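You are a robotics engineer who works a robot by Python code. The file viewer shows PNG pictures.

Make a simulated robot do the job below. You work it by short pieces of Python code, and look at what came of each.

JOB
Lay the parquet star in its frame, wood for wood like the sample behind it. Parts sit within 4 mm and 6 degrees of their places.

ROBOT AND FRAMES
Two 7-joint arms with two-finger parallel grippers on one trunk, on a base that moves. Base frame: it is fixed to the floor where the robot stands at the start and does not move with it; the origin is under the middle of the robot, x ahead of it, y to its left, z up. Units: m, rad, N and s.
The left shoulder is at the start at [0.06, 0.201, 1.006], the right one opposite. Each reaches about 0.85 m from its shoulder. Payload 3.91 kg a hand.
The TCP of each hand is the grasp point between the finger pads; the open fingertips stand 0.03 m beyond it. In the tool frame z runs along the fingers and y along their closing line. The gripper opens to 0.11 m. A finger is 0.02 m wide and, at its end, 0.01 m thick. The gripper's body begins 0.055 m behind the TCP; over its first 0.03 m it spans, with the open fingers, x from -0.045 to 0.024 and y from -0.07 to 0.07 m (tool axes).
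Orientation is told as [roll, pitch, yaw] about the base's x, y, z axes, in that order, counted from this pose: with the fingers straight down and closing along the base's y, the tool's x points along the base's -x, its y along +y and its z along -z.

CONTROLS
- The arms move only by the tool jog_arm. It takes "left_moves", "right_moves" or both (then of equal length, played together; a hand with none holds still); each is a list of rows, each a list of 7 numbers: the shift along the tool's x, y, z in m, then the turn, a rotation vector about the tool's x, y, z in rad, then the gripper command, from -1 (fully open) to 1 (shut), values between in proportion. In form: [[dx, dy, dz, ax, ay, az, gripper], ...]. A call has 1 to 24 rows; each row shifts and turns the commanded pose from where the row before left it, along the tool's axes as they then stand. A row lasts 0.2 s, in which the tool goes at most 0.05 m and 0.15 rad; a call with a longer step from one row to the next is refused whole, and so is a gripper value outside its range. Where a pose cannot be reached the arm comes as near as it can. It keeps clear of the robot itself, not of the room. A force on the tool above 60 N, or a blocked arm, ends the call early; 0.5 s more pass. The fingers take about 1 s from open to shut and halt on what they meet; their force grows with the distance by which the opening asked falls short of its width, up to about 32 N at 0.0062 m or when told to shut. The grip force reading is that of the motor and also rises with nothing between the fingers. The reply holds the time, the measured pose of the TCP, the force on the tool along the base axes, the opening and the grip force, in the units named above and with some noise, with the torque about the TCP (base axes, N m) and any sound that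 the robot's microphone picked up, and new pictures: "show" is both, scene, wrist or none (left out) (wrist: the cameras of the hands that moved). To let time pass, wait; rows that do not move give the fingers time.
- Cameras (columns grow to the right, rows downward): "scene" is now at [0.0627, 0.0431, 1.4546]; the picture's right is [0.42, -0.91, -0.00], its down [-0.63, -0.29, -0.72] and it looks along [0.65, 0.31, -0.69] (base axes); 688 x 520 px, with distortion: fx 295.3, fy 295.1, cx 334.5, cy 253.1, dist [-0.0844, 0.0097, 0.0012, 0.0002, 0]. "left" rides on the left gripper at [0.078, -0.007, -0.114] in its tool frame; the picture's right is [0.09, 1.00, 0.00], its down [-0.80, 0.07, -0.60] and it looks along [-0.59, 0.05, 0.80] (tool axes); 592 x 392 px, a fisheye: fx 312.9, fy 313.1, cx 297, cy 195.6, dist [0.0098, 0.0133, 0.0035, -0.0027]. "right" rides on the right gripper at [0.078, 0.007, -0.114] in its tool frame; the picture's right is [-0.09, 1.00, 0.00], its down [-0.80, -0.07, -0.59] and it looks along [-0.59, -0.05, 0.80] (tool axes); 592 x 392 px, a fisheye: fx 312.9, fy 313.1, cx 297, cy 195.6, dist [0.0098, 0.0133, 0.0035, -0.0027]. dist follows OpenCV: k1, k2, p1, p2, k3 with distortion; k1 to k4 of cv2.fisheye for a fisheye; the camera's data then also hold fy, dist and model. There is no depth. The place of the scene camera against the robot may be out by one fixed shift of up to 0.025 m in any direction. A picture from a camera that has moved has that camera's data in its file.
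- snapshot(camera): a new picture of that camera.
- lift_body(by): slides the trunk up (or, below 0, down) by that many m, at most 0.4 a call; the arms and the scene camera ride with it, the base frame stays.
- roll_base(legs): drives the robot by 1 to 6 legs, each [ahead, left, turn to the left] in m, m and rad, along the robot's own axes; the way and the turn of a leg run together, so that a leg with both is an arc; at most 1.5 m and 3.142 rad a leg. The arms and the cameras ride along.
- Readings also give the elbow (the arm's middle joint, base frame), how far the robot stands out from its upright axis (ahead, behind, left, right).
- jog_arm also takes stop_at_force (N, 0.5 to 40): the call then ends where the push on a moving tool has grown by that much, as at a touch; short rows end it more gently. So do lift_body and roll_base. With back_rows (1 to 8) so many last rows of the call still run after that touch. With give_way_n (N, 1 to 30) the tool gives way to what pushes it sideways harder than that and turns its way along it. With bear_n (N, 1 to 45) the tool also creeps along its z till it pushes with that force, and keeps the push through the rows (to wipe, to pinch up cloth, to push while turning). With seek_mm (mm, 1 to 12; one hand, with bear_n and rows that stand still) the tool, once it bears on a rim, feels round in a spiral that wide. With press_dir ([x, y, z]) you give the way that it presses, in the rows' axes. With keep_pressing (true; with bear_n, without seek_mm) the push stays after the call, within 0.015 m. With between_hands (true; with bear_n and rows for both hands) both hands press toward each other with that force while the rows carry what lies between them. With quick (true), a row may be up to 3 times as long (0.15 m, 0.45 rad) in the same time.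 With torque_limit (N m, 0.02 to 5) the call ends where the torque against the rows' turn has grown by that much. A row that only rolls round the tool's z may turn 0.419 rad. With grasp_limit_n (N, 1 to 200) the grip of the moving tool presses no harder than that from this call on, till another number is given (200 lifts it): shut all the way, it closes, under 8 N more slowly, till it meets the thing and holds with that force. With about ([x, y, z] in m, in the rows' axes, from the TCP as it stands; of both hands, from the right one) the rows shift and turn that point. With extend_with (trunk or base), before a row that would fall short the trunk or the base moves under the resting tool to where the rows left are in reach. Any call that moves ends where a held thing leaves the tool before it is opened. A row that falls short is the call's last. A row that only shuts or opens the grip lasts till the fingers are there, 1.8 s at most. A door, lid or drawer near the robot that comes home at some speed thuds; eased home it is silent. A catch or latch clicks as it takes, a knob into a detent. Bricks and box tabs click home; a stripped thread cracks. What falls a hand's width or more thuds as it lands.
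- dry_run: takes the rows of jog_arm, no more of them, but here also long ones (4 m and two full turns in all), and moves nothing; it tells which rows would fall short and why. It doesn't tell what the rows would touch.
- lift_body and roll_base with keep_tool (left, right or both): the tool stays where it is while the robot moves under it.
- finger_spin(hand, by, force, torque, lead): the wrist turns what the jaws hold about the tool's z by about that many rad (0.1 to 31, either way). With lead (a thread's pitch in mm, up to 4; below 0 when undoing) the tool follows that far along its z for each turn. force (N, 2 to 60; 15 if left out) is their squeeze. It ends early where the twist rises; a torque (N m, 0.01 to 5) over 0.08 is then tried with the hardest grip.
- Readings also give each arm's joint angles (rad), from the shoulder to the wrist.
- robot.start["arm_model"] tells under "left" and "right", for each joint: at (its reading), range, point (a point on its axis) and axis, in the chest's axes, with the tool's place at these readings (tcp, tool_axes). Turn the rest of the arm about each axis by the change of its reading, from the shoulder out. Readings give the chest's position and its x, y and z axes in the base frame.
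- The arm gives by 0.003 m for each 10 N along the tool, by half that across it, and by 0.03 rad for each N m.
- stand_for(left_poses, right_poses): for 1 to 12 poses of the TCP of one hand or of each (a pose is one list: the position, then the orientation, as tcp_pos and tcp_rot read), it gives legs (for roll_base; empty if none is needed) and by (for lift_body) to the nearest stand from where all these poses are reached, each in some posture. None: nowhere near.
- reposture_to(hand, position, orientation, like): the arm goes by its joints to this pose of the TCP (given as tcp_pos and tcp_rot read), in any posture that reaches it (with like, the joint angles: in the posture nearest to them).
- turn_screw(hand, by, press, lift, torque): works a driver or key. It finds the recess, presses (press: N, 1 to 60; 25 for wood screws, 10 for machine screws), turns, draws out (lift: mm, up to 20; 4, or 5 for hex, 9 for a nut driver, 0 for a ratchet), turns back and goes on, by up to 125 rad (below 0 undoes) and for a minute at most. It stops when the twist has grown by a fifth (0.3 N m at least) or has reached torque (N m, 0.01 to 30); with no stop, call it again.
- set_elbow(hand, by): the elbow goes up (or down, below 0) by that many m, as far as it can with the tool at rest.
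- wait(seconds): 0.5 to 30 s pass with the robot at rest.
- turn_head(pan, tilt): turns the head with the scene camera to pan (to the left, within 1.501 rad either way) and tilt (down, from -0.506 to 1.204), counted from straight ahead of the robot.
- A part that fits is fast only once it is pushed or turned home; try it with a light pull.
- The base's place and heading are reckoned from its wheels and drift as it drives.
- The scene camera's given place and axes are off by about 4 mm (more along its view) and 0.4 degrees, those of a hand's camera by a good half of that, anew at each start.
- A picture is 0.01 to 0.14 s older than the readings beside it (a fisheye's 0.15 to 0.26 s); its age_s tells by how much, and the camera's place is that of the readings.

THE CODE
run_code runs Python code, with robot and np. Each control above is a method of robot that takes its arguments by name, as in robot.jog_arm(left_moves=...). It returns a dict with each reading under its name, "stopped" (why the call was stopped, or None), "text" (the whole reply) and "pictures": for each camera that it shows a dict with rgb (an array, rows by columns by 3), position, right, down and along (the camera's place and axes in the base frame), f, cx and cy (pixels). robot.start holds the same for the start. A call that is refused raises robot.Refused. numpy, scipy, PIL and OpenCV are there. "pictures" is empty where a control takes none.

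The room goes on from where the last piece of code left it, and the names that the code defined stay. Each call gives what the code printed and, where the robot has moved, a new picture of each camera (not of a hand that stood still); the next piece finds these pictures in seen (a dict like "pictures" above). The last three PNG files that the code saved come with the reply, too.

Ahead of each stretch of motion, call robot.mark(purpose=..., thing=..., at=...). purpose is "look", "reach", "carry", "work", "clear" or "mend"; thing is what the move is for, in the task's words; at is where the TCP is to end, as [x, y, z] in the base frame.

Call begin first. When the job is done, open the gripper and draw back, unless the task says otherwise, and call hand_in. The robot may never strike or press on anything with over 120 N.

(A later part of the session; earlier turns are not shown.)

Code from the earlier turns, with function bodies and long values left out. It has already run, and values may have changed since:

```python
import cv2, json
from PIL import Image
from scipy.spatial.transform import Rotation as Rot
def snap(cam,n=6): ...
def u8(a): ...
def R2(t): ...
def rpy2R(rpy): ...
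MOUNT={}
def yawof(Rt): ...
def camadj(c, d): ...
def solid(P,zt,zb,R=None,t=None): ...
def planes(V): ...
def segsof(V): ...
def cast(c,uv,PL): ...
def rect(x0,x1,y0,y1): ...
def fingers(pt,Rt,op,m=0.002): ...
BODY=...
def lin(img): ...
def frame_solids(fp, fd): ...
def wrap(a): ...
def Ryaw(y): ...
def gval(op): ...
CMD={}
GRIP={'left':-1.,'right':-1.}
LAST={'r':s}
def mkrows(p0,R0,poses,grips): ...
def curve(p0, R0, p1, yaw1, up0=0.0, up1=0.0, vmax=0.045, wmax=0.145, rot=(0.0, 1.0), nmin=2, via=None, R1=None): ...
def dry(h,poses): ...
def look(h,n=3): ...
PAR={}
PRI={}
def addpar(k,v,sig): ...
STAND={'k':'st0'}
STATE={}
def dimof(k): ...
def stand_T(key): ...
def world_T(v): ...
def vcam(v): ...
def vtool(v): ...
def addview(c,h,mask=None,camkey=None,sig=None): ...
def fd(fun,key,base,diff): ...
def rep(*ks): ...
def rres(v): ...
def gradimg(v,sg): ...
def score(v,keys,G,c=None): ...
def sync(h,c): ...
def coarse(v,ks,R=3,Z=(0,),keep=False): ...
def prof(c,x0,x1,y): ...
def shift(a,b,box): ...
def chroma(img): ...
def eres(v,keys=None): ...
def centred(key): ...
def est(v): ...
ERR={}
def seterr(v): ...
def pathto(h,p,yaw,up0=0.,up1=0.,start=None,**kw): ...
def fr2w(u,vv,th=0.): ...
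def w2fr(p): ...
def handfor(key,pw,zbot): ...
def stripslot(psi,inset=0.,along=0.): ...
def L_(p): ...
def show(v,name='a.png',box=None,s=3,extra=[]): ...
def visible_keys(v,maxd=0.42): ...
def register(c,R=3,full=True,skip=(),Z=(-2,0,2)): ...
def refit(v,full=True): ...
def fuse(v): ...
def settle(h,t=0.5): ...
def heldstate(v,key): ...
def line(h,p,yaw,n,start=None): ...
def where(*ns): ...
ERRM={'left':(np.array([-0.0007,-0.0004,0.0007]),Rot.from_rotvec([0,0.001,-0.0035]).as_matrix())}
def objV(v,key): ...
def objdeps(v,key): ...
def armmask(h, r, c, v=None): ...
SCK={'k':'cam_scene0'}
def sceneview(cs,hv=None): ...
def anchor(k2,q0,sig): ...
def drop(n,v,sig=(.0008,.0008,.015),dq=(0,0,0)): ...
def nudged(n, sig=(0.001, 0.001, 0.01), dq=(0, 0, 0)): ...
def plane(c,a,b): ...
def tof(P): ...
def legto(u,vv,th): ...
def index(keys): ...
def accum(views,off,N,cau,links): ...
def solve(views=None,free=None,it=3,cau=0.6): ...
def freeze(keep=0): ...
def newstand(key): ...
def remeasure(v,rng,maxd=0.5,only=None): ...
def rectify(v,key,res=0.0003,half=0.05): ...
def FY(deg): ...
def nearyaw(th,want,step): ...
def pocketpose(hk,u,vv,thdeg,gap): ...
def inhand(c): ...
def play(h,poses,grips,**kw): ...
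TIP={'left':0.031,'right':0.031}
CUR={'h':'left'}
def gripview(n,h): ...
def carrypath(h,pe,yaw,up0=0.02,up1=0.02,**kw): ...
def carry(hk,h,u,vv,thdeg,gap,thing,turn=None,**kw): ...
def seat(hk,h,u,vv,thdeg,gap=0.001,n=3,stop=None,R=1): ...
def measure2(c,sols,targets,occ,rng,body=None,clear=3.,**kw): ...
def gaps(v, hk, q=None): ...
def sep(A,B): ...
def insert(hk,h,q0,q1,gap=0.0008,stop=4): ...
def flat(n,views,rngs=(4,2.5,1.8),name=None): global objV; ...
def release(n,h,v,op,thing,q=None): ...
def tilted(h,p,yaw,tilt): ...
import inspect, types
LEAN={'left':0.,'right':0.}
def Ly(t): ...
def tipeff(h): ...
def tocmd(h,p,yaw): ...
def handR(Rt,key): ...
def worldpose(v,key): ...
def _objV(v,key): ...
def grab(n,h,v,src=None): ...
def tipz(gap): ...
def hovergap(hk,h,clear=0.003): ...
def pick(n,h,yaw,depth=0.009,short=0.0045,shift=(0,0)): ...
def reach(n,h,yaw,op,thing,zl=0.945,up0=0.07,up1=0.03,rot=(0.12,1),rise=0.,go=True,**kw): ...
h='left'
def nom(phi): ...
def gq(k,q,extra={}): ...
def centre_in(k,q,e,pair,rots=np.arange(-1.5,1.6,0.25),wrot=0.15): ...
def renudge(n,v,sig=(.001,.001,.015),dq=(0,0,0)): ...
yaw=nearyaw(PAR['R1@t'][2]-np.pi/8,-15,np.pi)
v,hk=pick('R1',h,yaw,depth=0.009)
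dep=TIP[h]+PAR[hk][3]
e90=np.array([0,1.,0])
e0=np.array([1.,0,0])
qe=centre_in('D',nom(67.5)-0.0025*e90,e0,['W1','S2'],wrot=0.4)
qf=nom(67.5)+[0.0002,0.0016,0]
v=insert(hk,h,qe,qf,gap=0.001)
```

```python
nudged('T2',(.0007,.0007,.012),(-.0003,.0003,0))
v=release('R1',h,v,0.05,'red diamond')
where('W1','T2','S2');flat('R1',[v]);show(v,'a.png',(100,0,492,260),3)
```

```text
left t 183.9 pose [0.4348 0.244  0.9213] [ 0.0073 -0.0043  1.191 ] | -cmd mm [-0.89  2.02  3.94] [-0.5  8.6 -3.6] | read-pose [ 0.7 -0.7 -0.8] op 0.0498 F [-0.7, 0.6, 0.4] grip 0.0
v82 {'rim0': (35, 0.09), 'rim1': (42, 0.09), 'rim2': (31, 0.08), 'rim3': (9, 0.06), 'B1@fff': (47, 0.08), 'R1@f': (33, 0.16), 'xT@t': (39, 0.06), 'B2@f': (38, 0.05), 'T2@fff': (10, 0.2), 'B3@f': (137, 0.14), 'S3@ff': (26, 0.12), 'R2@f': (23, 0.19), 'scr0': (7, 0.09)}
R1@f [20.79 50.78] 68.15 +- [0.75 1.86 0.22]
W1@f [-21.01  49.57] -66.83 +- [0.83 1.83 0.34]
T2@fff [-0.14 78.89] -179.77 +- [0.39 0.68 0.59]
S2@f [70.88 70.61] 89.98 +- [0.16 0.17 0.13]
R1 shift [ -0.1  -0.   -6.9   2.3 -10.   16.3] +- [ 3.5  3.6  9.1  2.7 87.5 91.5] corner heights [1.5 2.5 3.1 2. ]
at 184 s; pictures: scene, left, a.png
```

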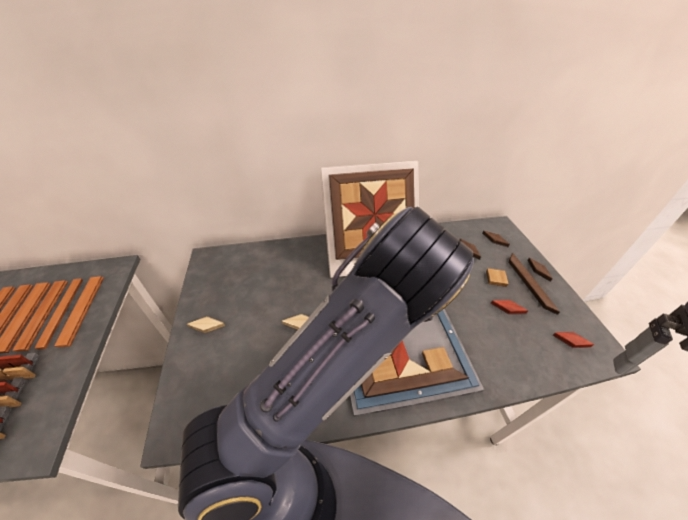

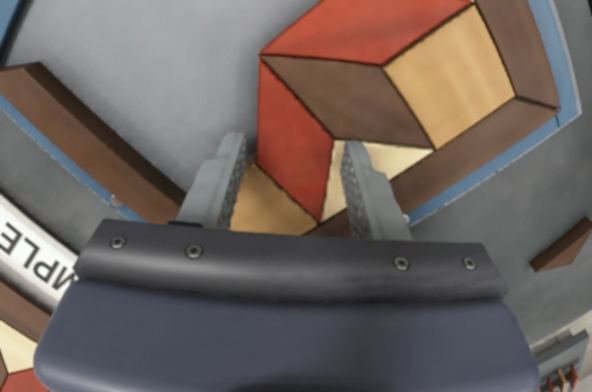

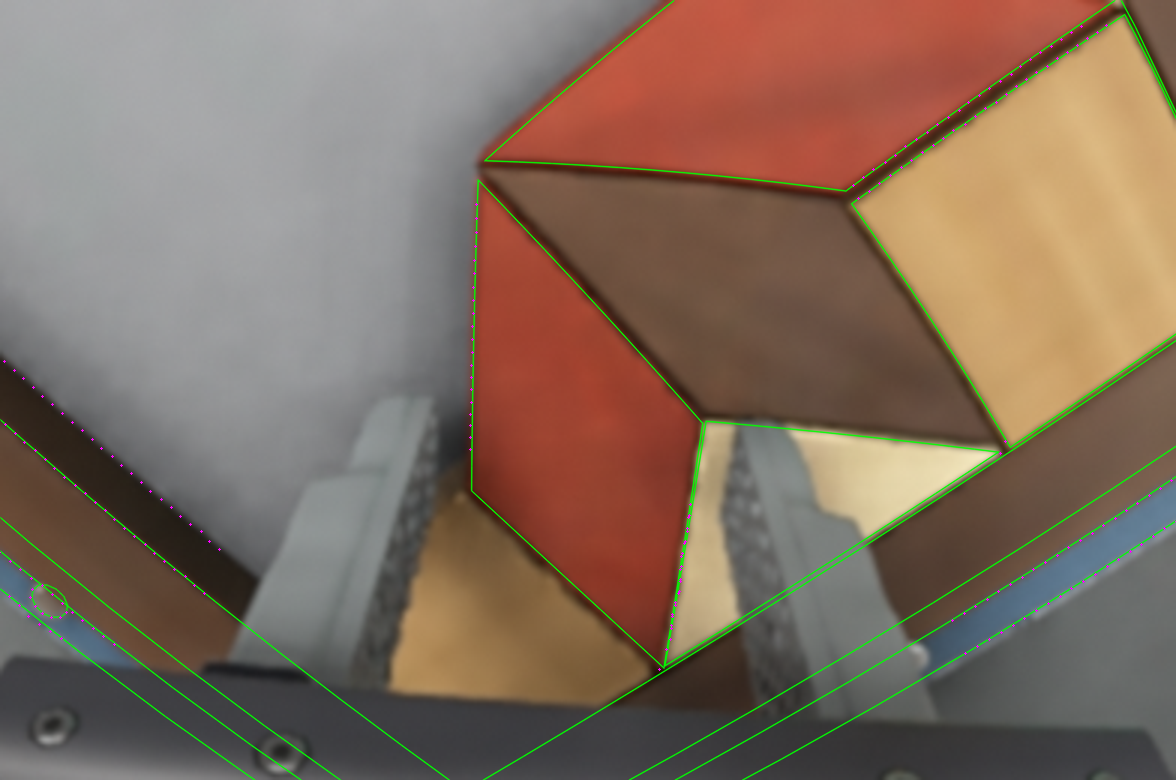

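```python
r=LAST['r'];print(r['text'])
am=robot.start['arm_model']['right'];print(am if not isinstance(am,dict) else {k:am[k] for k in am})
```

```text
time_s: 183.9
left_tcp_pos: [0.4355, 0.2433, 0.9205]
left_tcp_rot: [0.008, -0.004, 1.193]
left_ft_force: [-0.7, 0.6, 0.4]
left_mean force: [-0.08, -0.09, -0.14]
left_wrist_torque: [-0.01, -0.03, 0.01]
left_opening: 0.0498
left_gripper_force: 0.0
left_joint angles: [-0.759, 1.077, -0.819, 1.717, 0.562, 0.714, 1.169]
left_elbow: [0.2325, 0.2376, 1.3629]
right_tcp_pos: [0.2261, -0.1039, 1.2726]
right_tcp_rot: [0.0, 0.003, -0.188]
right_ft_force: [0.1, 0.6, 0.0]
right_mean force: [0.02, -0.07, 0.12]
right_wrist_torque: [-0.02, -0.02, 0.0]
right_opening: 0.11
right_gripper_force: 0.2
right_joint angles: [-0.241, -0.103, -0.056, 1.663, -0.351, 1.644, 0.171]
right_elbow: [-0.0848, -0.0975, 1.4533]
left joints allow a turn about the tool's z of: [5.411, -2.269]
trunk travel left (down, up): [-0.587, 0.003]
robot x, y, heading: [-0.0518, 0.2297, -0.189]
stands out: [0.535, 0.287, 0.298, 0.392]
chest position: [-0.0503, 0.2263, 1.1419]
chest axes: [[0.9823, -0.1871, -0.0015], [0.1871, 0.9823, 0.0008], [0.0014, -0.001, 1.0]]
head pan, tilt: [0.438, 0.768]
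{'at': [-0.22777, -0.10105, -0.04224, 1.65911, -0.34907, 1.64602, 0.17034], 'range': [[-2.25147, 2.25147], [-1.46608, 2.05949], [-2.56563, 2.56563], [0.03491, 2.6529], [-2.86234, 2.86234], [-2.00713, 2.00713], [-3.00197, 3.00197]], 'point': [[0.0593, -0.1463, -0.1509], [0.0592, -0.2015, 0.0002], [0.0491, -0.2383, 0.0942], [0.0257, -0.3241, 0.3135], [0.1238, -0.3072, 0.321], [0.3322, -0.2714, 0.3372], [0.3323, -0.2714, 0.2672]], 'axis': [[0.0008, 0.343, -0.9393], [-0.2261, 0.9151, 0.334], [-0.0991, -0.3627, 0.9266], [-0.185, 0.9217, 0.341], [0.9827, 0.1691, 0.076], [-0.1696, 0.9855, -0.0001], [0.0008, 0.0001, -1.0]], 'slides': [False, False, False, False, False, False, False], 'tcp': [0.3324, -0.2714, 0.1322], 'tool_axes': [[-1.0, 0.0, -0.0008], [0.0, 1.0, 0.0001], [0.0008, 0.0001, -1.0]]}
at 184 s; pictures: none, as the robot has not moved
```

```python
rr=LAST['r'];CMD['right']=(np.array(rr['right_tcp_pos']),rpy2R(rr['right_tcp_rot']))
def virt(stand,u,vv,z,yawdeg,lean=0,roll=0):
    x,y,hd=LAST['r']['robot x, y, heading'];loc=R2(-stand[2])@(np.array([u,vv])/1e3-stand[:2])
    p=np.r_[np.array([x,y])+R2(hd)@loc,z];R=Ryaw(np.radians(yawdeg)-stand[2]+hd)@Ly(np.radians(lean))@Rot.from_rotvec([np.radians(roll),0,0]).as_matrix()
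    return p,R
def test(stand,items):
    for name,*a in items:
        p,R=virt(stand,*a);p0,R0=CMD['right'];y0=yawof(R0)[2];y1=np.radians(a[3])-stand[2]+LAST['r']['robot x, y, heading'][2]
        path=curve(p0,R0,p,y1,0,0.05,vmax=0.06,wmax=0.25,R1=yawof(R)[:2])
        t=dry('right',path)['text'];print(' ',name,a,t[:230].replace('\n',' '))
items=[('B4',131,-484,.898,0),('B4p',0,-114,.92,0),('S4',167,-384,.898,68),('S4p',70,-70,.92,0),('T4',280,-233,.898,11),('T4b',280,-233,.898,191),('T4pb',0,-79,.92,180),('T3',388,-217,.898,133.5),('T3r',388,-217,.898,133.5,0,6),('T3r-',388,-217,.898,133.5,0,-6),('T3p',79,0,.92,90),('R3',53,-359,.898,36),('R4',-83,-481,.898,35),('R4b',-83,-481,.898,80),('W3',342,-485,.898,11),('W3b',342,-485,.898,56),('W4',175,-555,.898,33),('D202',-50,-20,.92,0),('D292',20,-50,.92,90),('D292b',20,-50,.92,135),('D337',50,-20,.92,-45)]
for hd_,uax,vax in ((0.6,-0.436,-0.2),(1.0,-0.458,-0.242)):
    st=np.array([uax,vax,hd_]);print(st,'shoulder',st[:2]+R2(hd_)@[.06,-.201]);test(st,items)
print(virt(st,388,-217,.898,133.5,0,6)[1][:,2],st[2],LAST['r']['robot x, y, heading'])
```

```text
[-0.436 -0.2    0.6  ] shoulder [-0.27298673 -0.33201391]
  B4 [131, -484, 0.898, 0] every row is in reach
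  B4p [0, -114, 0.92, 0] every row is in reach
  S4 [167, -384, 0.898, 68] every row is in reach
  S4p [70, -70, 0.92, 0] every row is in reach
  T4 [280, -233, 0.898, 11] every row is in reach
  T4b [280, -233, 0.898, 191] every row is in reach
  T4pb [0, -79, 0.92, 180] every row is in reach
  T3 [388, -217, 0.898, 133.5] right hand would fall short: row 10, 11 (row 10: joint 4 at its end (1 is at the shoulder); short by 0.018 m and 0.052 rad; no clear posture reaches the last pose from here; it does with the base 0.1 m ahead and 0.0 to the left; i
  T3r [388, -217, 0.898, 133.5, 0, 6] every row is in reach
  T3r- [388, -217, 0.898, 133.5, 0, -6] right hand would fall short: row 10, 11 (row 10: joint 4 at its end (1 is at the shoulder); short by 0.046 m and 0.14 rad; no clear posture reaches the last pose from here; it does with the base 0.1 m ahead and 0.0 to the left; it
  T3p [79, 0, 0.92, 90] every row is in reach
  R3 [53, -359, 0.898, 36] every row is in reach
  R4 [-83, -481, 0.898, 35] every row is in reach
  R4b [-83, -481, 0.898, 80] every row is in reach
  W3 [342, -485, 0.898, 11] every row is in reach
  W3b [342, -485, 0.898, 56] every row is in reach
  W4 [175, -555, 0.898, 33] every row is in reach
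  D202 [-50, -20, 0.92, 0] every row is in reach
  D292 [20, -50, 0.92, 90] every row is in reach
  D292b [20, -50, 0.92, 135] every row is in reach
  D337 [50, -20, 0.92, -45] every row is in reach
[-0.458 -0.242  1.   ] shoulder [-0.25644619 -0.3001125 ]
  B4 [131, -484, 0.898, 0] every row is in reach
  B4p [0, -114, 0.92, 0] every row is in reach
  S4 [167, -384, 0.898, 68] every row is in reach
  S4p [70, -70, 0.92, 0] every row is in reach
  T4 [280, -233, 0.898, 11] every row is in reach
  T4b [280, -233, 0.898, 191] every row is in reach
  T4pb [0, -79, 0.92, 180] every row is in reach
  T3 [388, -217, 0.898, 133.5] every row is in reach
  T3r [388, -217, 0.898, 133.5, 0, 6] every row is in reach
  T3r- [388, -217, 0.898, 133.5, 0, -6] right hand would fall short: row 10, 11 (row 10: joint 4 at its end (1 is at the shoulder); short by 0.01 m and 0.017 rad; no clear posture reaches the last pose from here; it does with the base 0.1 m ahead and 0.0 to the left; it
  T3p [79, 0, 0.92, 90] every row is in reach
  R3 [53, -359, 0.898, 36] every row is in reach
  R4 [-83, -481, 0.898, 35] every row is in reach
  R4b [-83, -481, 0.898, 80] every row is in reach
  W3 [342, -485, 0.898, 11] every row is in reach
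  W3b [342, -485, 0.898, 56] every row is in reach
  W4 [175, -555, 0.898, 33] every row is in reach
  D202 [-50, -20, 0.92, 0] every row is in reach
  D292 [20, -50, 0.92, 90] every row is in reach
  D292b [20, -50, 0.92, 135] every row is in reach
  D337 [50, -20, 0.92, -45] every row is in reach
[ 0.0950223  -0.04355413 -0.9945219 ] 1.0 [-0.0518, 0.2297, -0.189]
at 184 s; pictures: scene
```

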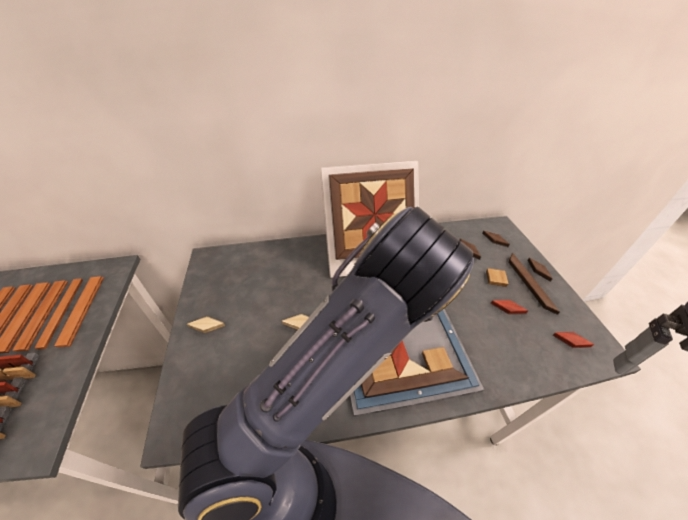

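```python
h='left';x,y,hd=LAST['r']['robot x, y, heading']
p0,R0=CMD[h];pp=np.r_[np.array([x,y])+R2(hd)@[0.40,0.20],1.08]
path=curve(p0,R0,pp,yawof(R0)[2]-0.45,0.06,0.0,rot=(0.15,1));print(len(path),dry(h,path)['text'])
robot.mark(purpose='clear',thing='red diamond',at=L_(pp))
r=play(h,path,GRIP[h])
leg=legto(-0.466,-0.235,0.9);print(leg)
robot.mark(purpose='reach',thing='border strip',at=L_([*PAR['B4@t'][:2],0.9]))
r=robot.roll_base(legs=[leg]);print(r['text'])
```

```text
6 every row is in reach
[-0.1133013184403468, -0.49899491167234206, 1.4962003914409543]
time_s: 189.5
left_tcp_pos: [0.0353, 0.2312, 1.0822]
left_tcp_rot: [-0.004, 0.006, 2.18]
left_ft_force: [0.2, 0.2, 1.2]
left_wrist_torque: [0.0, 0.0, 0.01]
left_opening: 0.0498
left_gripper_force: 0.0
left_joint angles: [-1.002, 0.487, -1.119, 1.944, 0.113, 0.949, 0.805]
left_elbow: [-0.0149, -0.0202, 1.4689]
right_tcp_pos: [0.4703, 0.0204, 1.2716]
right_tcp_rot: [0.0, 0.002, 1.25]
right_ft_force: [0.0, -1.1, -1.0]
right_wrist_torque: [0.01, 0.02, -0.01]
right_opening: 0.11
right_gripper_force: 0.1
right_joint angles: [-0.241, -0.099, -0.056, 1.662, -0.351, 1.644, 0.169]
right_elbow: [0.4199, -0.2894, 1.4565]
trunk travel left (down, up): [-0.587, 0.003]
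robot x, y, heading: [0.1086, -0.2133, 1.249]
stands out: [0.458, 0.287, 0.296, 0.392]
chest position: [0.1067, -0.2117, 1.1433]
chest axes: [[0.3161, 0.9487, -0.0011], [-0.9487, 0.3161, 0.0006], [0.001, 0.0009, 1.0]]
head pan, tilt: [0.438, 0.768]
cut short: leg 1
at 190 s; pictures: scene, right, left
```

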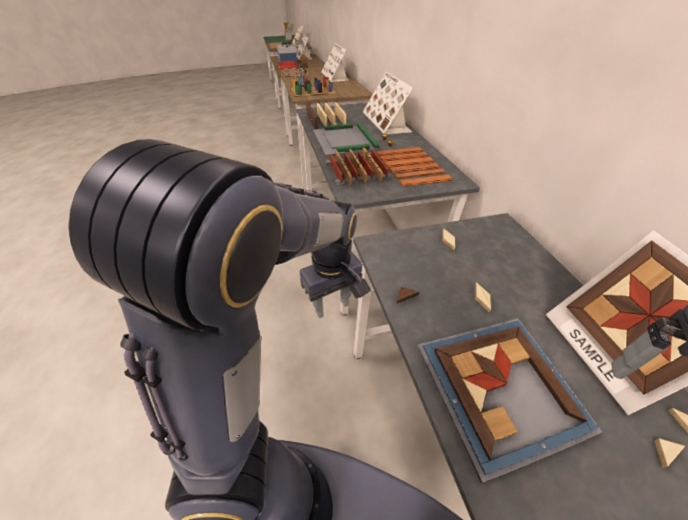

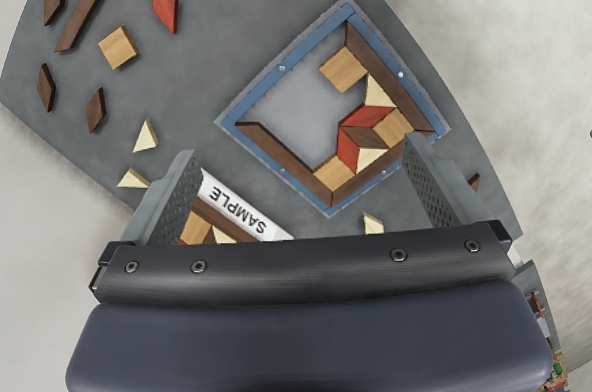

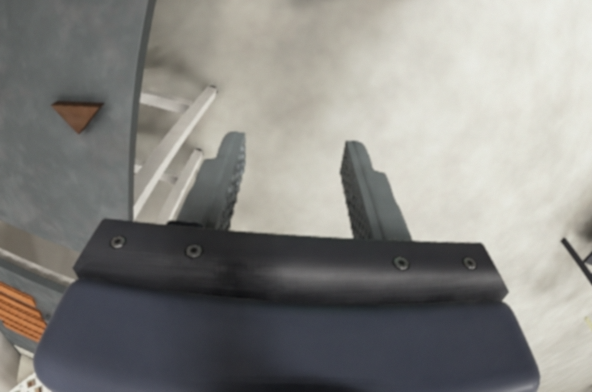

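```python
print({k:r[k] for k in r if k not in ('pictures','text') and not k.startswith(('left_','right_'))})
LAST['r']=robot.wait(seconds=0.5);print(LAST['r']['robot x, y, heading'])
freeze(0)
ws=newstand('st2')
x,y,hd=LAST['r']['robot x, y, heading'];Rs,ts=stand_T('st2');cur=Rs@[x,y,0.88]+ts;print('axis in frame',w2fr([cur[0],cur[1],hd+Rot.from_matrix(Rs).as_rotvec()[2]]));rep('st1');rres(ws)
show(ws,'a.png',(380,260,688,520),4)
```

```text
{'stopped': None, 'time_s': 189.5, 'trunk travel left (down, up)': [-0.587, 0.003], 'robot x, y, heading': [0.1086, -0.2133, 1.249], 'stands out': [0.458, 0.287, 0.296, 0.392], 'chest position': [0.1067, -0.2117, 1.1433], 'chest axes': [[0.3161, 0.9487, -0.0011], [-0.9487, 0.3161, 0.0006], [0.001, 0.0009, 1.0]], 'head pan, tilt': [0.438, 0.768], 'cut short': 'leg 1'}
[0.1085, -0.2132, 1.248]
st2 [-18.85  18.45  -1.22   1.7    0.06  50.56] +- [0.91 0.92 0.76 1.26 1.18 1.24]
axis in frame [-0.45711214 -0.23945567  0.89439259]
st1 [ 0.13 -1.58  0.01 -0.45 -0.68 -3.03] +- [0.17 0.17 0.17 0.3  0.31 0.38]
v83 {'rim0': (42, 0.07), 'rim1': (30, 0.16), 'rim2': (23, 0.17), 'rim3': (69, 0.21), 'xD1@t': (8, 0.07), 'xD2@t': (14, 0.14), 'S1@f': (19, 0.14), 'B1@fff': (26, 0.04), 'R1@f': (8, 0.09), 'xT@t': (17, 0.16), 'T1@fff': (18, 0.13), 'B2@f': (51, 0.18), 'T2@fff': (4, 0.25), 'T3@t': (11, 0.13), 'T4@t': (24, 0.06), 'B3@f': (68, 0.12), 'S2@f': (5, 0.08), 'S3@ff': (6, 0.2), 'R2@f': (6, 0.13)}
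at 190 s; pictures: scene, a.png
```

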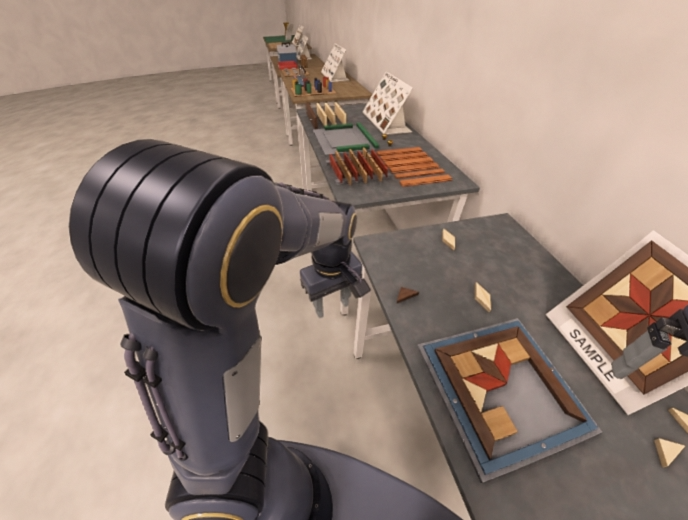

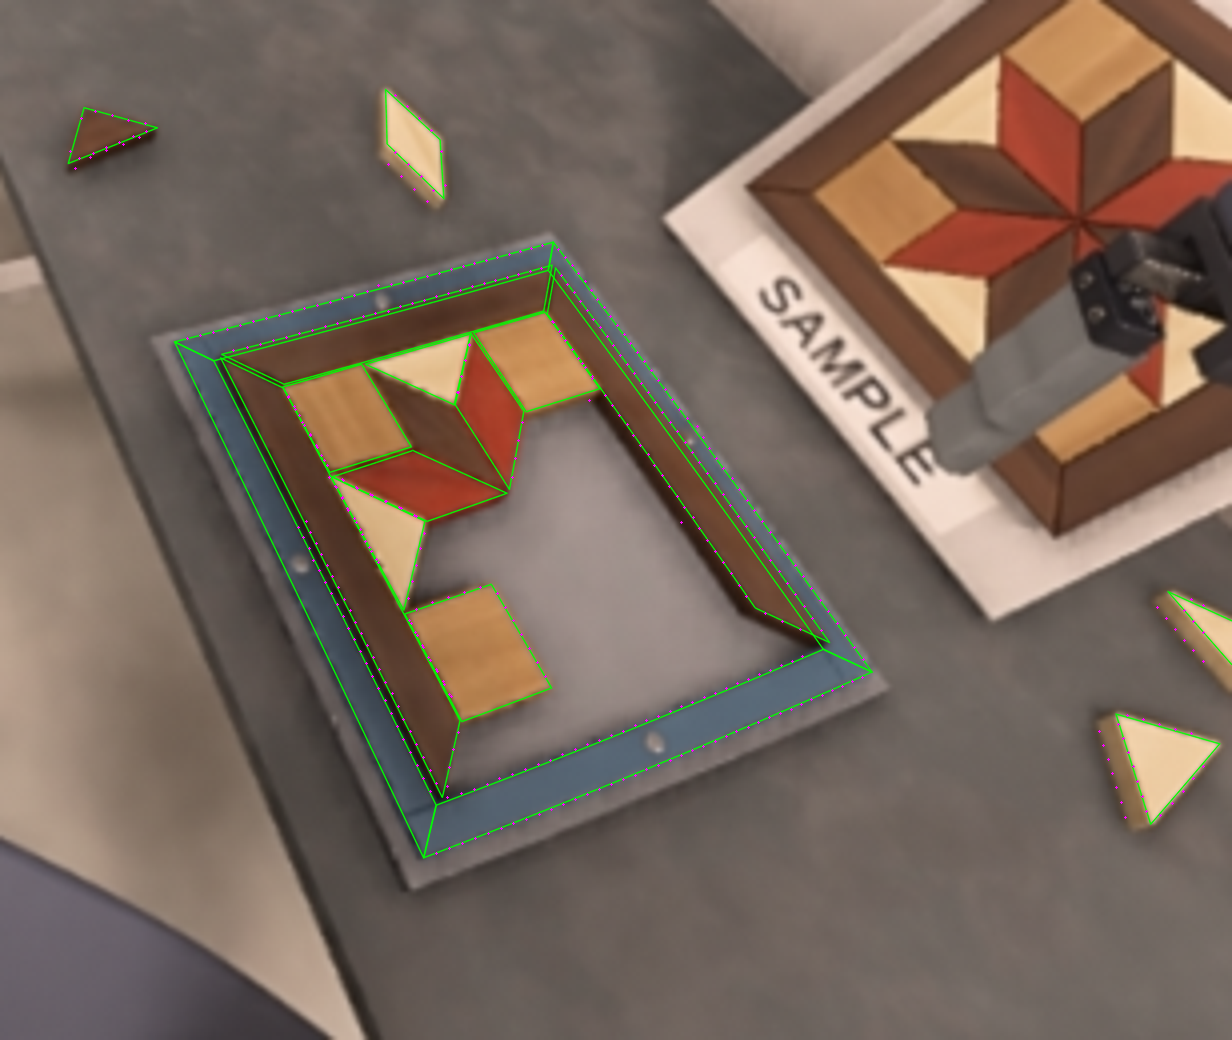

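```python
PRI['st2'][0][[0,1,5]]=PAR['st2'][[0,1,5]]
print([k for k in PAR if k.startswith(('cam','bias'))],BODY.keys(),SCK)
for k in PAR:
    if k.startswith('cam'): rep(k)
print(np.round(PAR['bias_left'],2),np.round(PAR['bias_right'],2),PRI['bias_right'][1])
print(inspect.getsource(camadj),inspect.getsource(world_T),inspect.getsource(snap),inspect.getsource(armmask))
robot.mark(purpose='look',thing='remaining parts',at=L_(CMD['right'][0]))
r=robot.turn_head(pan=-0.80,tilt=0.85);LAST['r']=r;print(r['head pan, tilt'])
LAST['r']=robot.wait(seconds=0.5)
```

```text
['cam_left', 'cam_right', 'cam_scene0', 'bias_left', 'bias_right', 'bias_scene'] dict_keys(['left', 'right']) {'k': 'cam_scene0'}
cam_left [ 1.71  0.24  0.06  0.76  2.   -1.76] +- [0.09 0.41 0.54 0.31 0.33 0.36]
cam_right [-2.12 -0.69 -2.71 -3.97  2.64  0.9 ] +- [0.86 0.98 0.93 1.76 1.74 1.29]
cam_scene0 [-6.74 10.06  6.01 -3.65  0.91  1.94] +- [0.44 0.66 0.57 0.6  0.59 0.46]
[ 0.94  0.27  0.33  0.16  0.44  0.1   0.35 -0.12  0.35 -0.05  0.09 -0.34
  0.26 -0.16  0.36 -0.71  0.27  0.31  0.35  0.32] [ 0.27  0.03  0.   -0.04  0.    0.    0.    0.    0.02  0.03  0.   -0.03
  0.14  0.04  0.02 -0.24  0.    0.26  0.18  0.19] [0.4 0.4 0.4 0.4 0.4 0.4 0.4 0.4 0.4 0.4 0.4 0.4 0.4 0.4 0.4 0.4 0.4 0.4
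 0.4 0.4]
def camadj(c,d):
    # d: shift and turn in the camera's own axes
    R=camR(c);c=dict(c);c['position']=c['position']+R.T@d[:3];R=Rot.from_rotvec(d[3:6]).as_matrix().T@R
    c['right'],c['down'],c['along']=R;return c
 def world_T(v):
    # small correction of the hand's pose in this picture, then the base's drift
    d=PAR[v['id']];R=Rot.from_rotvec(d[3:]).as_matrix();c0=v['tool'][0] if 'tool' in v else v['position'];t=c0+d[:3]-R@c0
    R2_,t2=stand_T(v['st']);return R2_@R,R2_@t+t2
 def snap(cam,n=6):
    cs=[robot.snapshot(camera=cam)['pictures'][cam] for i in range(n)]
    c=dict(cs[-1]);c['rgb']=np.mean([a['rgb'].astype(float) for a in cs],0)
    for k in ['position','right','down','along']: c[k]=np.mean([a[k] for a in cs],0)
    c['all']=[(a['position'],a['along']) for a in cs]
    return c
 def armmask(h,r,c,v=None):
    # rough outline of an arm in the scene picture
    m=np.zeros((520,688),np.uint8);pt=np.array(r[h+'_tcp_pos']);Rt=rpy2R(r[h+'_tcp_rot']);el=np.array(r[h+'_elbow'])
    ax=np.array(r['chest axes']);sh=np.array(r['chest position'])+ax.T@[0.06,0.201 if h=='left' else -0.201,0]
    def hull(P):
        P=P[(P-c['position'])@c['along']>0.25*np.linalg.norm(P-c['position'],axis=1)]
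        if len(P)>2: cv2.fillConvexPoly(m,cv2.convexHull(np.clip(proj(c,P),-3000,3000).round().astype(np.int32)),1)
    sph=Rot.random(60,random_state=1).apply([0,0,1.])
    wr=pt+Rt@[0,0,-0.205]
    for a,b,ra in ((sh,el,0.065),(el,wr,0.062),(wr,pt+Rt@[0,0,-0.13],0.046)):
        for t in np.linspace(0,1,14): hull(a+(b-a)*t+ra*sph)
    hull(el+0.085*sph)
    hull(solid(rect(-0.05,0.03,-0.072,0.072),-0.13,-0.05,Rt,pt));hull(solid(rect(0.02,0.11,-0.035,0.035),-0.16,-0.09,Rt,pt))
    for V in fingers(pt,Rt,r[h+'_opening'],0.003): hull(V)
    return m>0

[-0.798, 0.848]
at 192 s; pictures: scene
```

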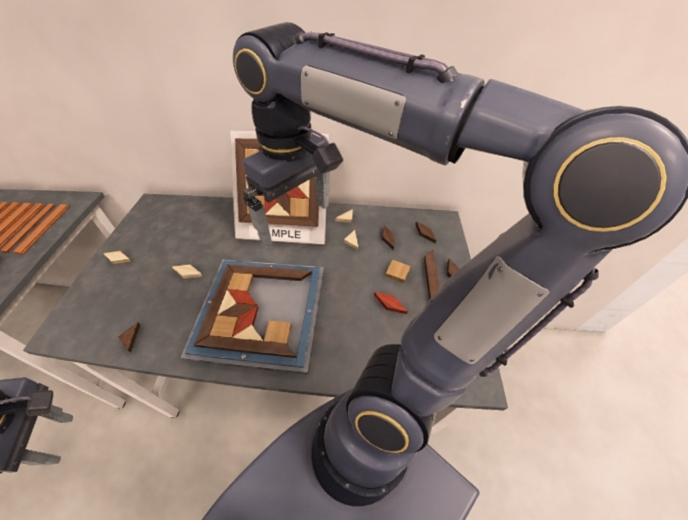

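```python
def sceneview(cs,hv=None):
    r=LAST['r'];w=addview(cs,'scene',None,SCK['k'],[.0005]*3+[.001]*3)
    c=camadj(w,PAR[w['camkey']]);w['mask']=armmask('left',r,c)|armmask('right',r,c)
    if hv is not None: w['hv']=hv;w['objs']+=[k for k in hv['objs'] if '@h' in k]
    return w
addpar('cam_scene1',PAR['cam_scene0'],[.012]*3+[.005]*3);SCK['k']='cam_scene1'
w1=sceneview(snap('scene',6));ks=[k for k in w1['objs']];G=gradimg(w1,1.0);p0=PAR['cam_scene1'].copy();best=[]
for dx in np.arange(-20,21,2):
    for dy in np.arange(-20,21,2):
        PAR['cam_scene1'][:]=p0+np.r_[dx,dy,0,0,0,0]/1e3;best.append((score(w1,ks,G),dx,dy))
best.sort(reverse=True);print(best[:2]);PAR['cam_scene1'][:]=p0+np.r_[best[0][1],best[0][2],0,0,0,0]/1e3
for rng in (3,2,1.5): remeasure(w1,rng);solve([w1],['cam_scene1',w1['id']],cau=1)
rep('cam_scene1');rres(w1)
h='right';CUR['h']=h;GRIP[h]=-1.
c=look(h,6);v=addview(c,h);fuse(v)
for rng in (4,3,2): remeasure(v,rng,maxd=0.9);solve([v],[v['id'],'st2'],cau=rng/2.5,it=2)
solve(it=3);remeasure(v,1.6,maxd=0.9);remeasure(w1,1.5);solve(it=2);seterr(v);rres(v)
for k in ('st2','cam_right','cam_scene1',v['id']): rep(k)
print(np.round(ERR[h][0]*1e3,1))
where('B4','S4','T4','T3','R3','R4','W2','W3','W4')
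show(v,'a.png',(0,0,480,250),3);show(w1,'b.png',(170,120,520,380),4)
```

```text
[(np.float64(3436.252918244961), np.int64(2), np.int64(4)), (np.float64(3365.1318464706364), np.int64(0), np.int64(4))]
cam_scene1 [-4.22 12.98  0.36 -3.94  1.32  1.58] +- [1.1  1.27 0.64 1.61 1.41 1.06]
v84 {'rim0': (29, 0.1), 'rim1': (31, 0.14), 'rim3': (25, 0.06), 'xD1@t': (11, 0.06), 'xD2@t': (14, 0.14), 'S1@f': (15, 0.15), 'B1@fff': (26, 0.05), 'R1@f': (6, 0.08), 'xT@t': (14, 0.07), 'T1@fff': (15, 0.22), 'B2@f': (23, 0.3), 'T2@fff': (3, 0.1), 'T3@t': (10, 0.1), 'T4@t': (11, 0.04), 'W2@t': (10, 0.1), 'W3@t': (11, 0.17), 'S4@t': (13, 0.07), 'B3@f': (47, 0.13), 'B4@t': (5, 0.13), 'R3@t': (17, 0.12), 'S2@f': (10, 0.14), 'S3@ff': (5, 0.13), 'R2@f': (5, 0.08)}
right t 192.3 pose [0.4699 0.0205 1.2725] [8.0000e-04 2.0000e-04 1.2472e+00] | -cmd mm [-0.05  0.14  0.88] [ 2.   0.2 -0.8] | read-pose [ 0.1 -0.1 -0.9] op 0.11 F [0.2, -0.2, 0.4] grip 0.0
v85 {'rim0': (33, 0.07), 'rim1': (21, 0.23), 'rim2': (37, 0.1), 'rim3': (34, 0.07), 'xD2@t': (5, 0.07), 'S1@f': (12, 0.12), 'B1@fff': (17, 0.09), 'R1@f': (4, 0.21), 'xT@t': (1, 0.15), 'T1@fff': (9, 0.07), 'B2@f': (41, 0.1), 'T2@fff': (4, 0.22), 'T3@t': (13, 0.13), 'T4@t': (18, 0.1), 'W2@t': (16, 0.05), 'W3@t': (21, 0.09), 'W4@t': (5, 0.07), 'S4@t': (23, 0.06), 'B3@f': (39, 0.07), 'B4@t': (30, 0.16), 'R3@t': (5, 0.01), 'S2@f': (15, 0.11), 'S3@ff': (2, 0.38), 'R2@f': (13, 0.18)}
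st2 [-21.43  15.37  -0.32   0.07   1.43  50.55] +- [0.74 0.75 0.62 1.2  1.15 1.09]
cam_right [-0.63 -1.5  -4.71 -3.9   0.56  0.88] +- [0.67 0.84 0.79 1.36 1.3  1.06]
cam_scene1 [-5.44 12.14  3.39 -2.37  1.09  1.79] +- [1.43 1.65 1.06 1.94 1.81 1.45]
v85 [-1.39 -1.42 -0.08 -2.99  2.    1.09] +- [0.53 0.54 0.53 1.24 1.24 1.16]
[-1.4 -1.3  0.8]
B4@t [ 131.01 -485.44] 0.06 +- [0.44 0.37 0.1 ]
S4@t [ 167.7  -384.83] 68.51 +- [0.35 0.31 0.31]
T4@t [ 281.58 -233.54] 11.14 +- [0.36 0.3  0.33]
T3@t [ 389.27 -217.36] 133.1 +- [0.47 0.34 0.48]
R3@t [  52.87 -359.04] 58.89 +- [0.28 0.27 0.14]
R4@t [ -83.68 -481.51] 57.68 +- [0.34 0.37 0.17]
W2@t [ 307.88 -360.03] 16.11 +- [0.47 0.39 0.35]
W3@t [ 344.51 -487.08] 33.8 +- [0.56 0.52 0.54]
W4@t [ 175.8  -556.33] 10.57 +- [0.51 0.41 0.27]
at 192 s; pictures: a.png, b.png
```

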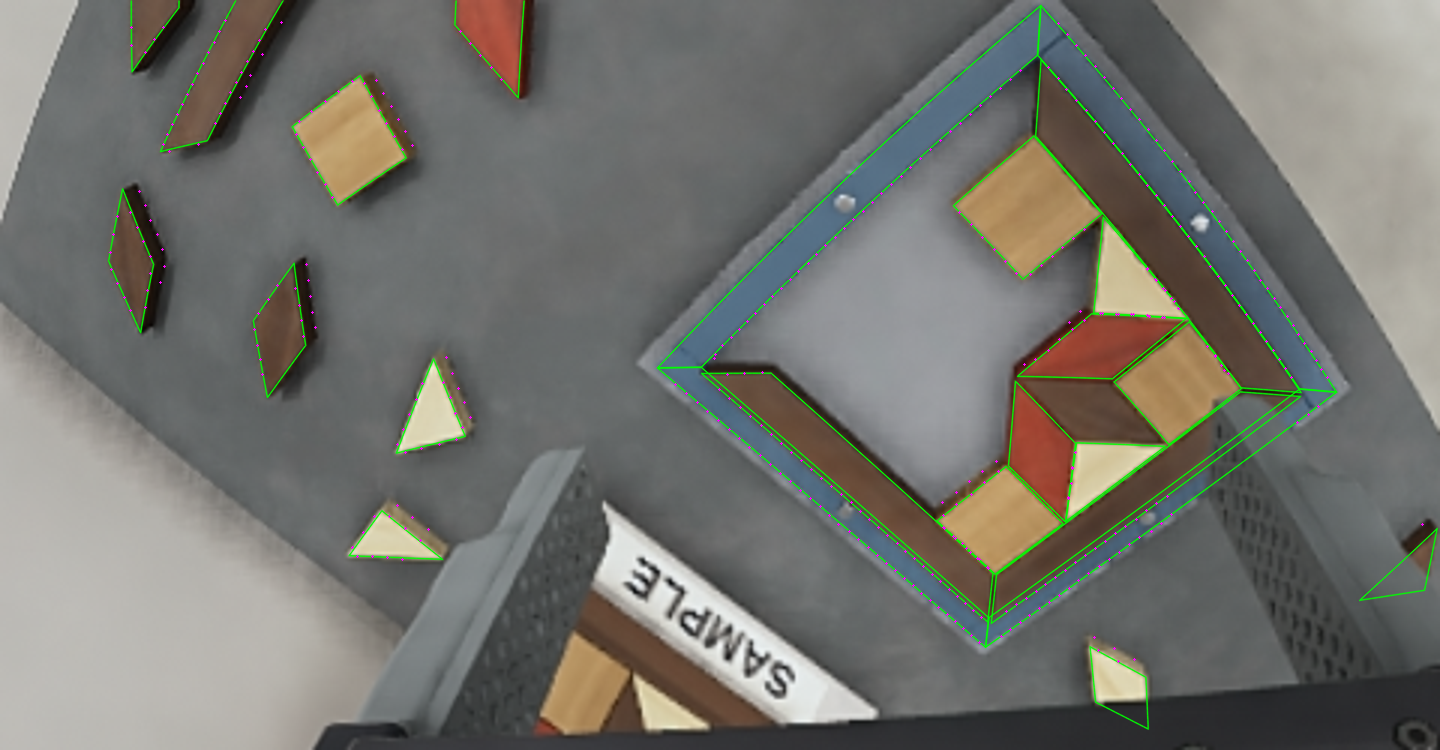

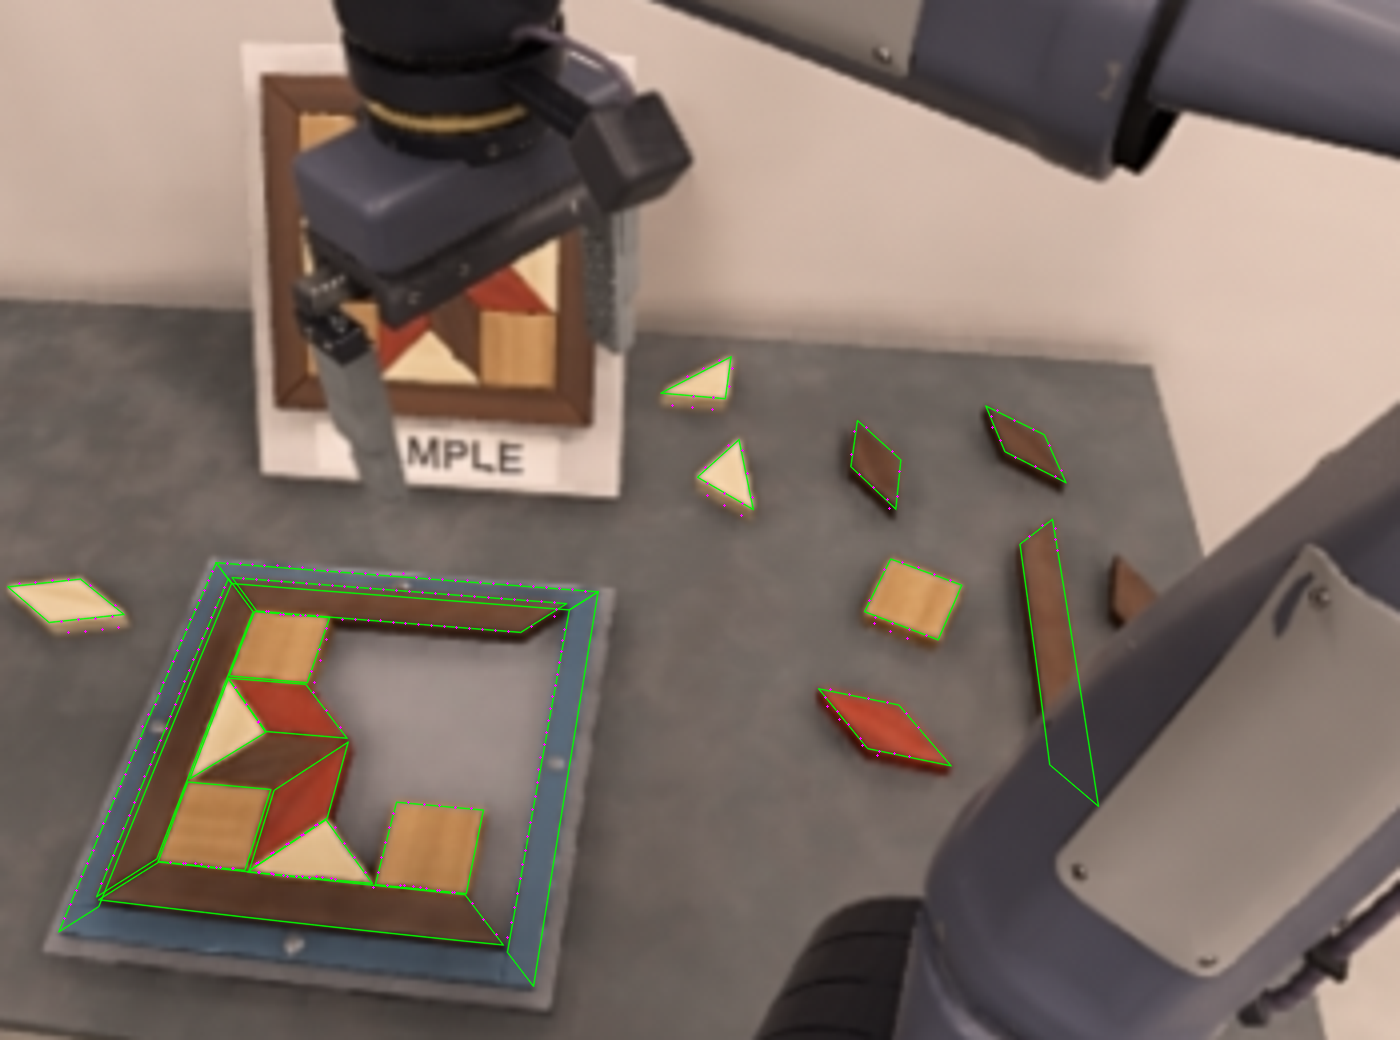

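```python
def AT(p):
    Rs,ts=stand_T(STAND['k']);return L_(Rs.T@(np.array(p,float)-ts))
def reach(n,h,yaw,op,thing,zl=0.945,up0=0.07,up1=0.03,rot=(0.12,1),rise=0.,go=True,**kw):
    ERR[h]=ERRM.get(h,ERR.get(h));p=PAR[STATE[n]]
    pre=[(CMD[h][0]+[0,0,rise],CMD[h][1])] if rise else []
    xy=p[:2]-R2(yaw)@[0.0265*np.sin(LEAN[h]),0]
    path=pre+pathto(h,[xy[0],xy[1],zl],yaw,up0,up1,rot=rot,start=pre[-1] if pre else None,**kw);d=dry(h,path)['text'];print(len(path),d)
    if not go: print(tofc([q[0] for q in path]).T);return path
    assert d.startswith('every'),'not in reach'
    robot.mark(purpose='reach',thing=thing,at=AT([xy[0],xy[1],0.9]))
    r=play(h,path,[GRIP[h]]*2+[gval(op)]*(len(path)-2));c=settle(h);print(r[h+'_joint angles'])
    return register(c)
def tofc(P):
    Rs,ts=stand_T(STAND['k']);return tof(np.atleast_2d(P)@Rs.T+ts)
def carry(hk,h,u,vv,thdeg,gap,thing,turn=None,go=True,**kw):
    pe,yaw=pocketpose(hk,u,vv,thdeg,gap)
    path=carrypath(h,pe,yaw,turn=turn,**kw);d=dry(h,path)['text'];print(len(path),d)
    if not go: print(tofc([q[0] for q in path]).T);return path
    assert d.startswith('every')
    robot.mark(purpose='carry',thing=thing,at=AT([pe[0],pe[1],tipz(0.001)]))
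    r=play(h,path,GRIP[h]);c=settle(h);print(LAST['r'][h+'_mean force'],LAST['r'][h+'_wrist_torque'],r[h+'_joint angles'])
    v=register(c);heldstate(v,hk);print('tips over tops',round((vtool(v)[0][2]-tipz(0))*1e3,2));return v
print(ERRM['right'])
yaw=nearyaw(PAR['B4@t'][2],0,np.pi)
v=reach('B4',h,yaw,0.05,'border strip',zl=1.01,up0=0.0,up1=0.04,rot=(0,1))
where('B4');rep('cam_right');rep('st2');show(v,'a.png',(100,0,492,260),3)
```

```text
(array([0., 0., 0.]), array([[1., 0., 0.],
       [0., 1., 0.],
       [0., 0., 1.]]))
12 every row is in reach
right t 196.4 pose [ 0.7468 -0.2371  1.0131] [ 0.002  -0.0045  0.3533] | -cmd mm [-1.21  0.25  2.33] [ 3.5 -2.1 -1.3] | read-pose [-0.2 -0.9  0.3] op 0.0503 F [-0.7, -0.6, 0.2] grip 0.1
[0.6, 0.363, -0.85, 1.677, 0.269, 0.881, -0.613]
v86 coarse [-2. -3. -2.] corr [-0.6 -1.9 -0.7  0.9  0.9  3.4] true-cmd [-1.86 -1.66  1.67] [ 4.4 -1.3  2. ]
v86 {'T4@t': (18, 0.12), 'W4@t': (34, 0.17), 'S4@t': (44, 0.08), 'B4@t': (106, 0.14), 'R3@t': (28, 0.09)}
B4@t [ 131.25 -485.22] 0.03 +- [0.41 0.33 0.09]
cam_right [-1.64 -1.66 -4.23 -4.62  2.07  0.1 ] +- [0.58 0.8  0.74 1.29 1.11 0.99]
st2 [-22.19  14.12  -0.72   0.34   1.94  49.17] +- [0.62 0.59 0.58 1.07 1.05 0.97]
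at 196 s; pictures: scene, right, a.png
```

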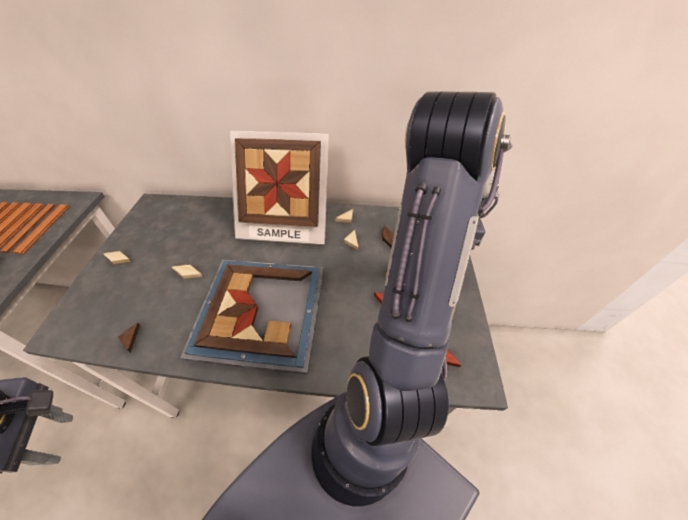

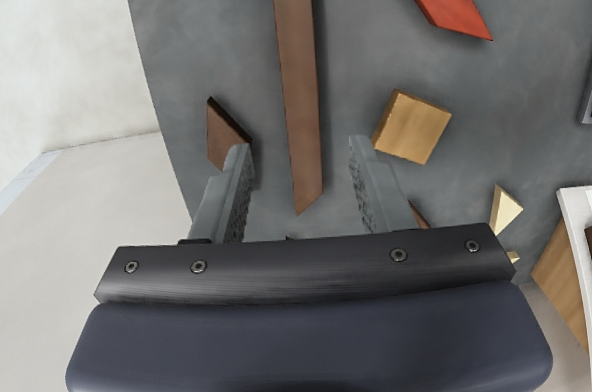

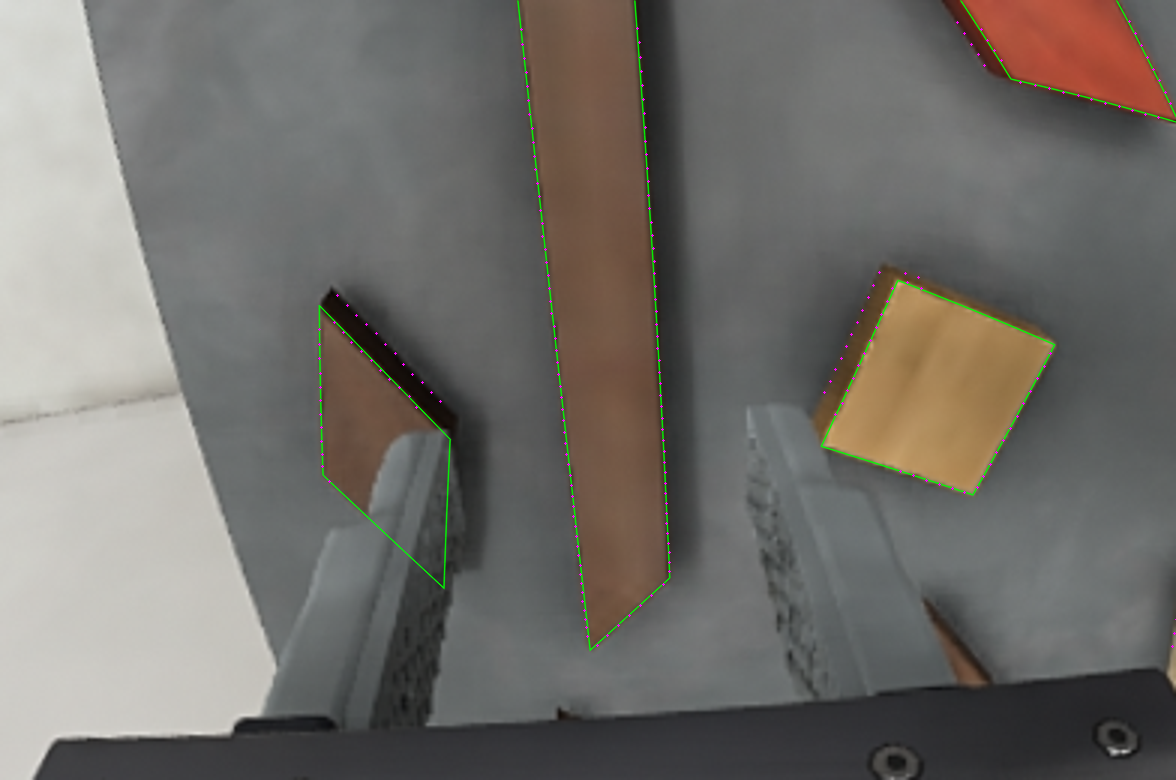

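```python
cl=snap('left',8);cr=snap('right',8)
def big(img,box,s,flip=False):
    a=u8(img)
    if flip: a=a[:,::-1]
    x0,y0,x1,y1=box;return cv2.resize(np.ascontiguousarray(a[y0:y1,x0:x1]),None,fx=s,fy=s,interpolation=cv2.INTER_CUBIC)
box=(170,115,430,280)
Image.fromarray(np.vstack([big(cl['rgb'],box,5,True),big(cr['rgb'],box,5)])).save('a.png')
print(LAST['r']['left_opening'],LAST['r']['right_opening'],cl['cx'],cr['cx'],cl['cy'],cr['cy'],MOUNT)
```

```text
0.0498 0.0503 297.0 297.0 195.6 195.6 {'left': [array([ 0.078, -0.007, -0.114]), array([[ 0.08636083,  0.99626392,  0.        ],
       [-0.8014626 ,  0.06947454, -0.59399579],
       [-0.59177657,  0.05129797,  0.80446815]])], 'right': [array([ 0.078,  0.007, -0.114]), array([[-0.08636083,  0.99626392,  0.        ],
       [-0.8014626 , -0.06947454, -0.59399579],
       [-0.59177657, -0.05129797,  0.80446815]])]}
at 196 s; pictures: a.png
```

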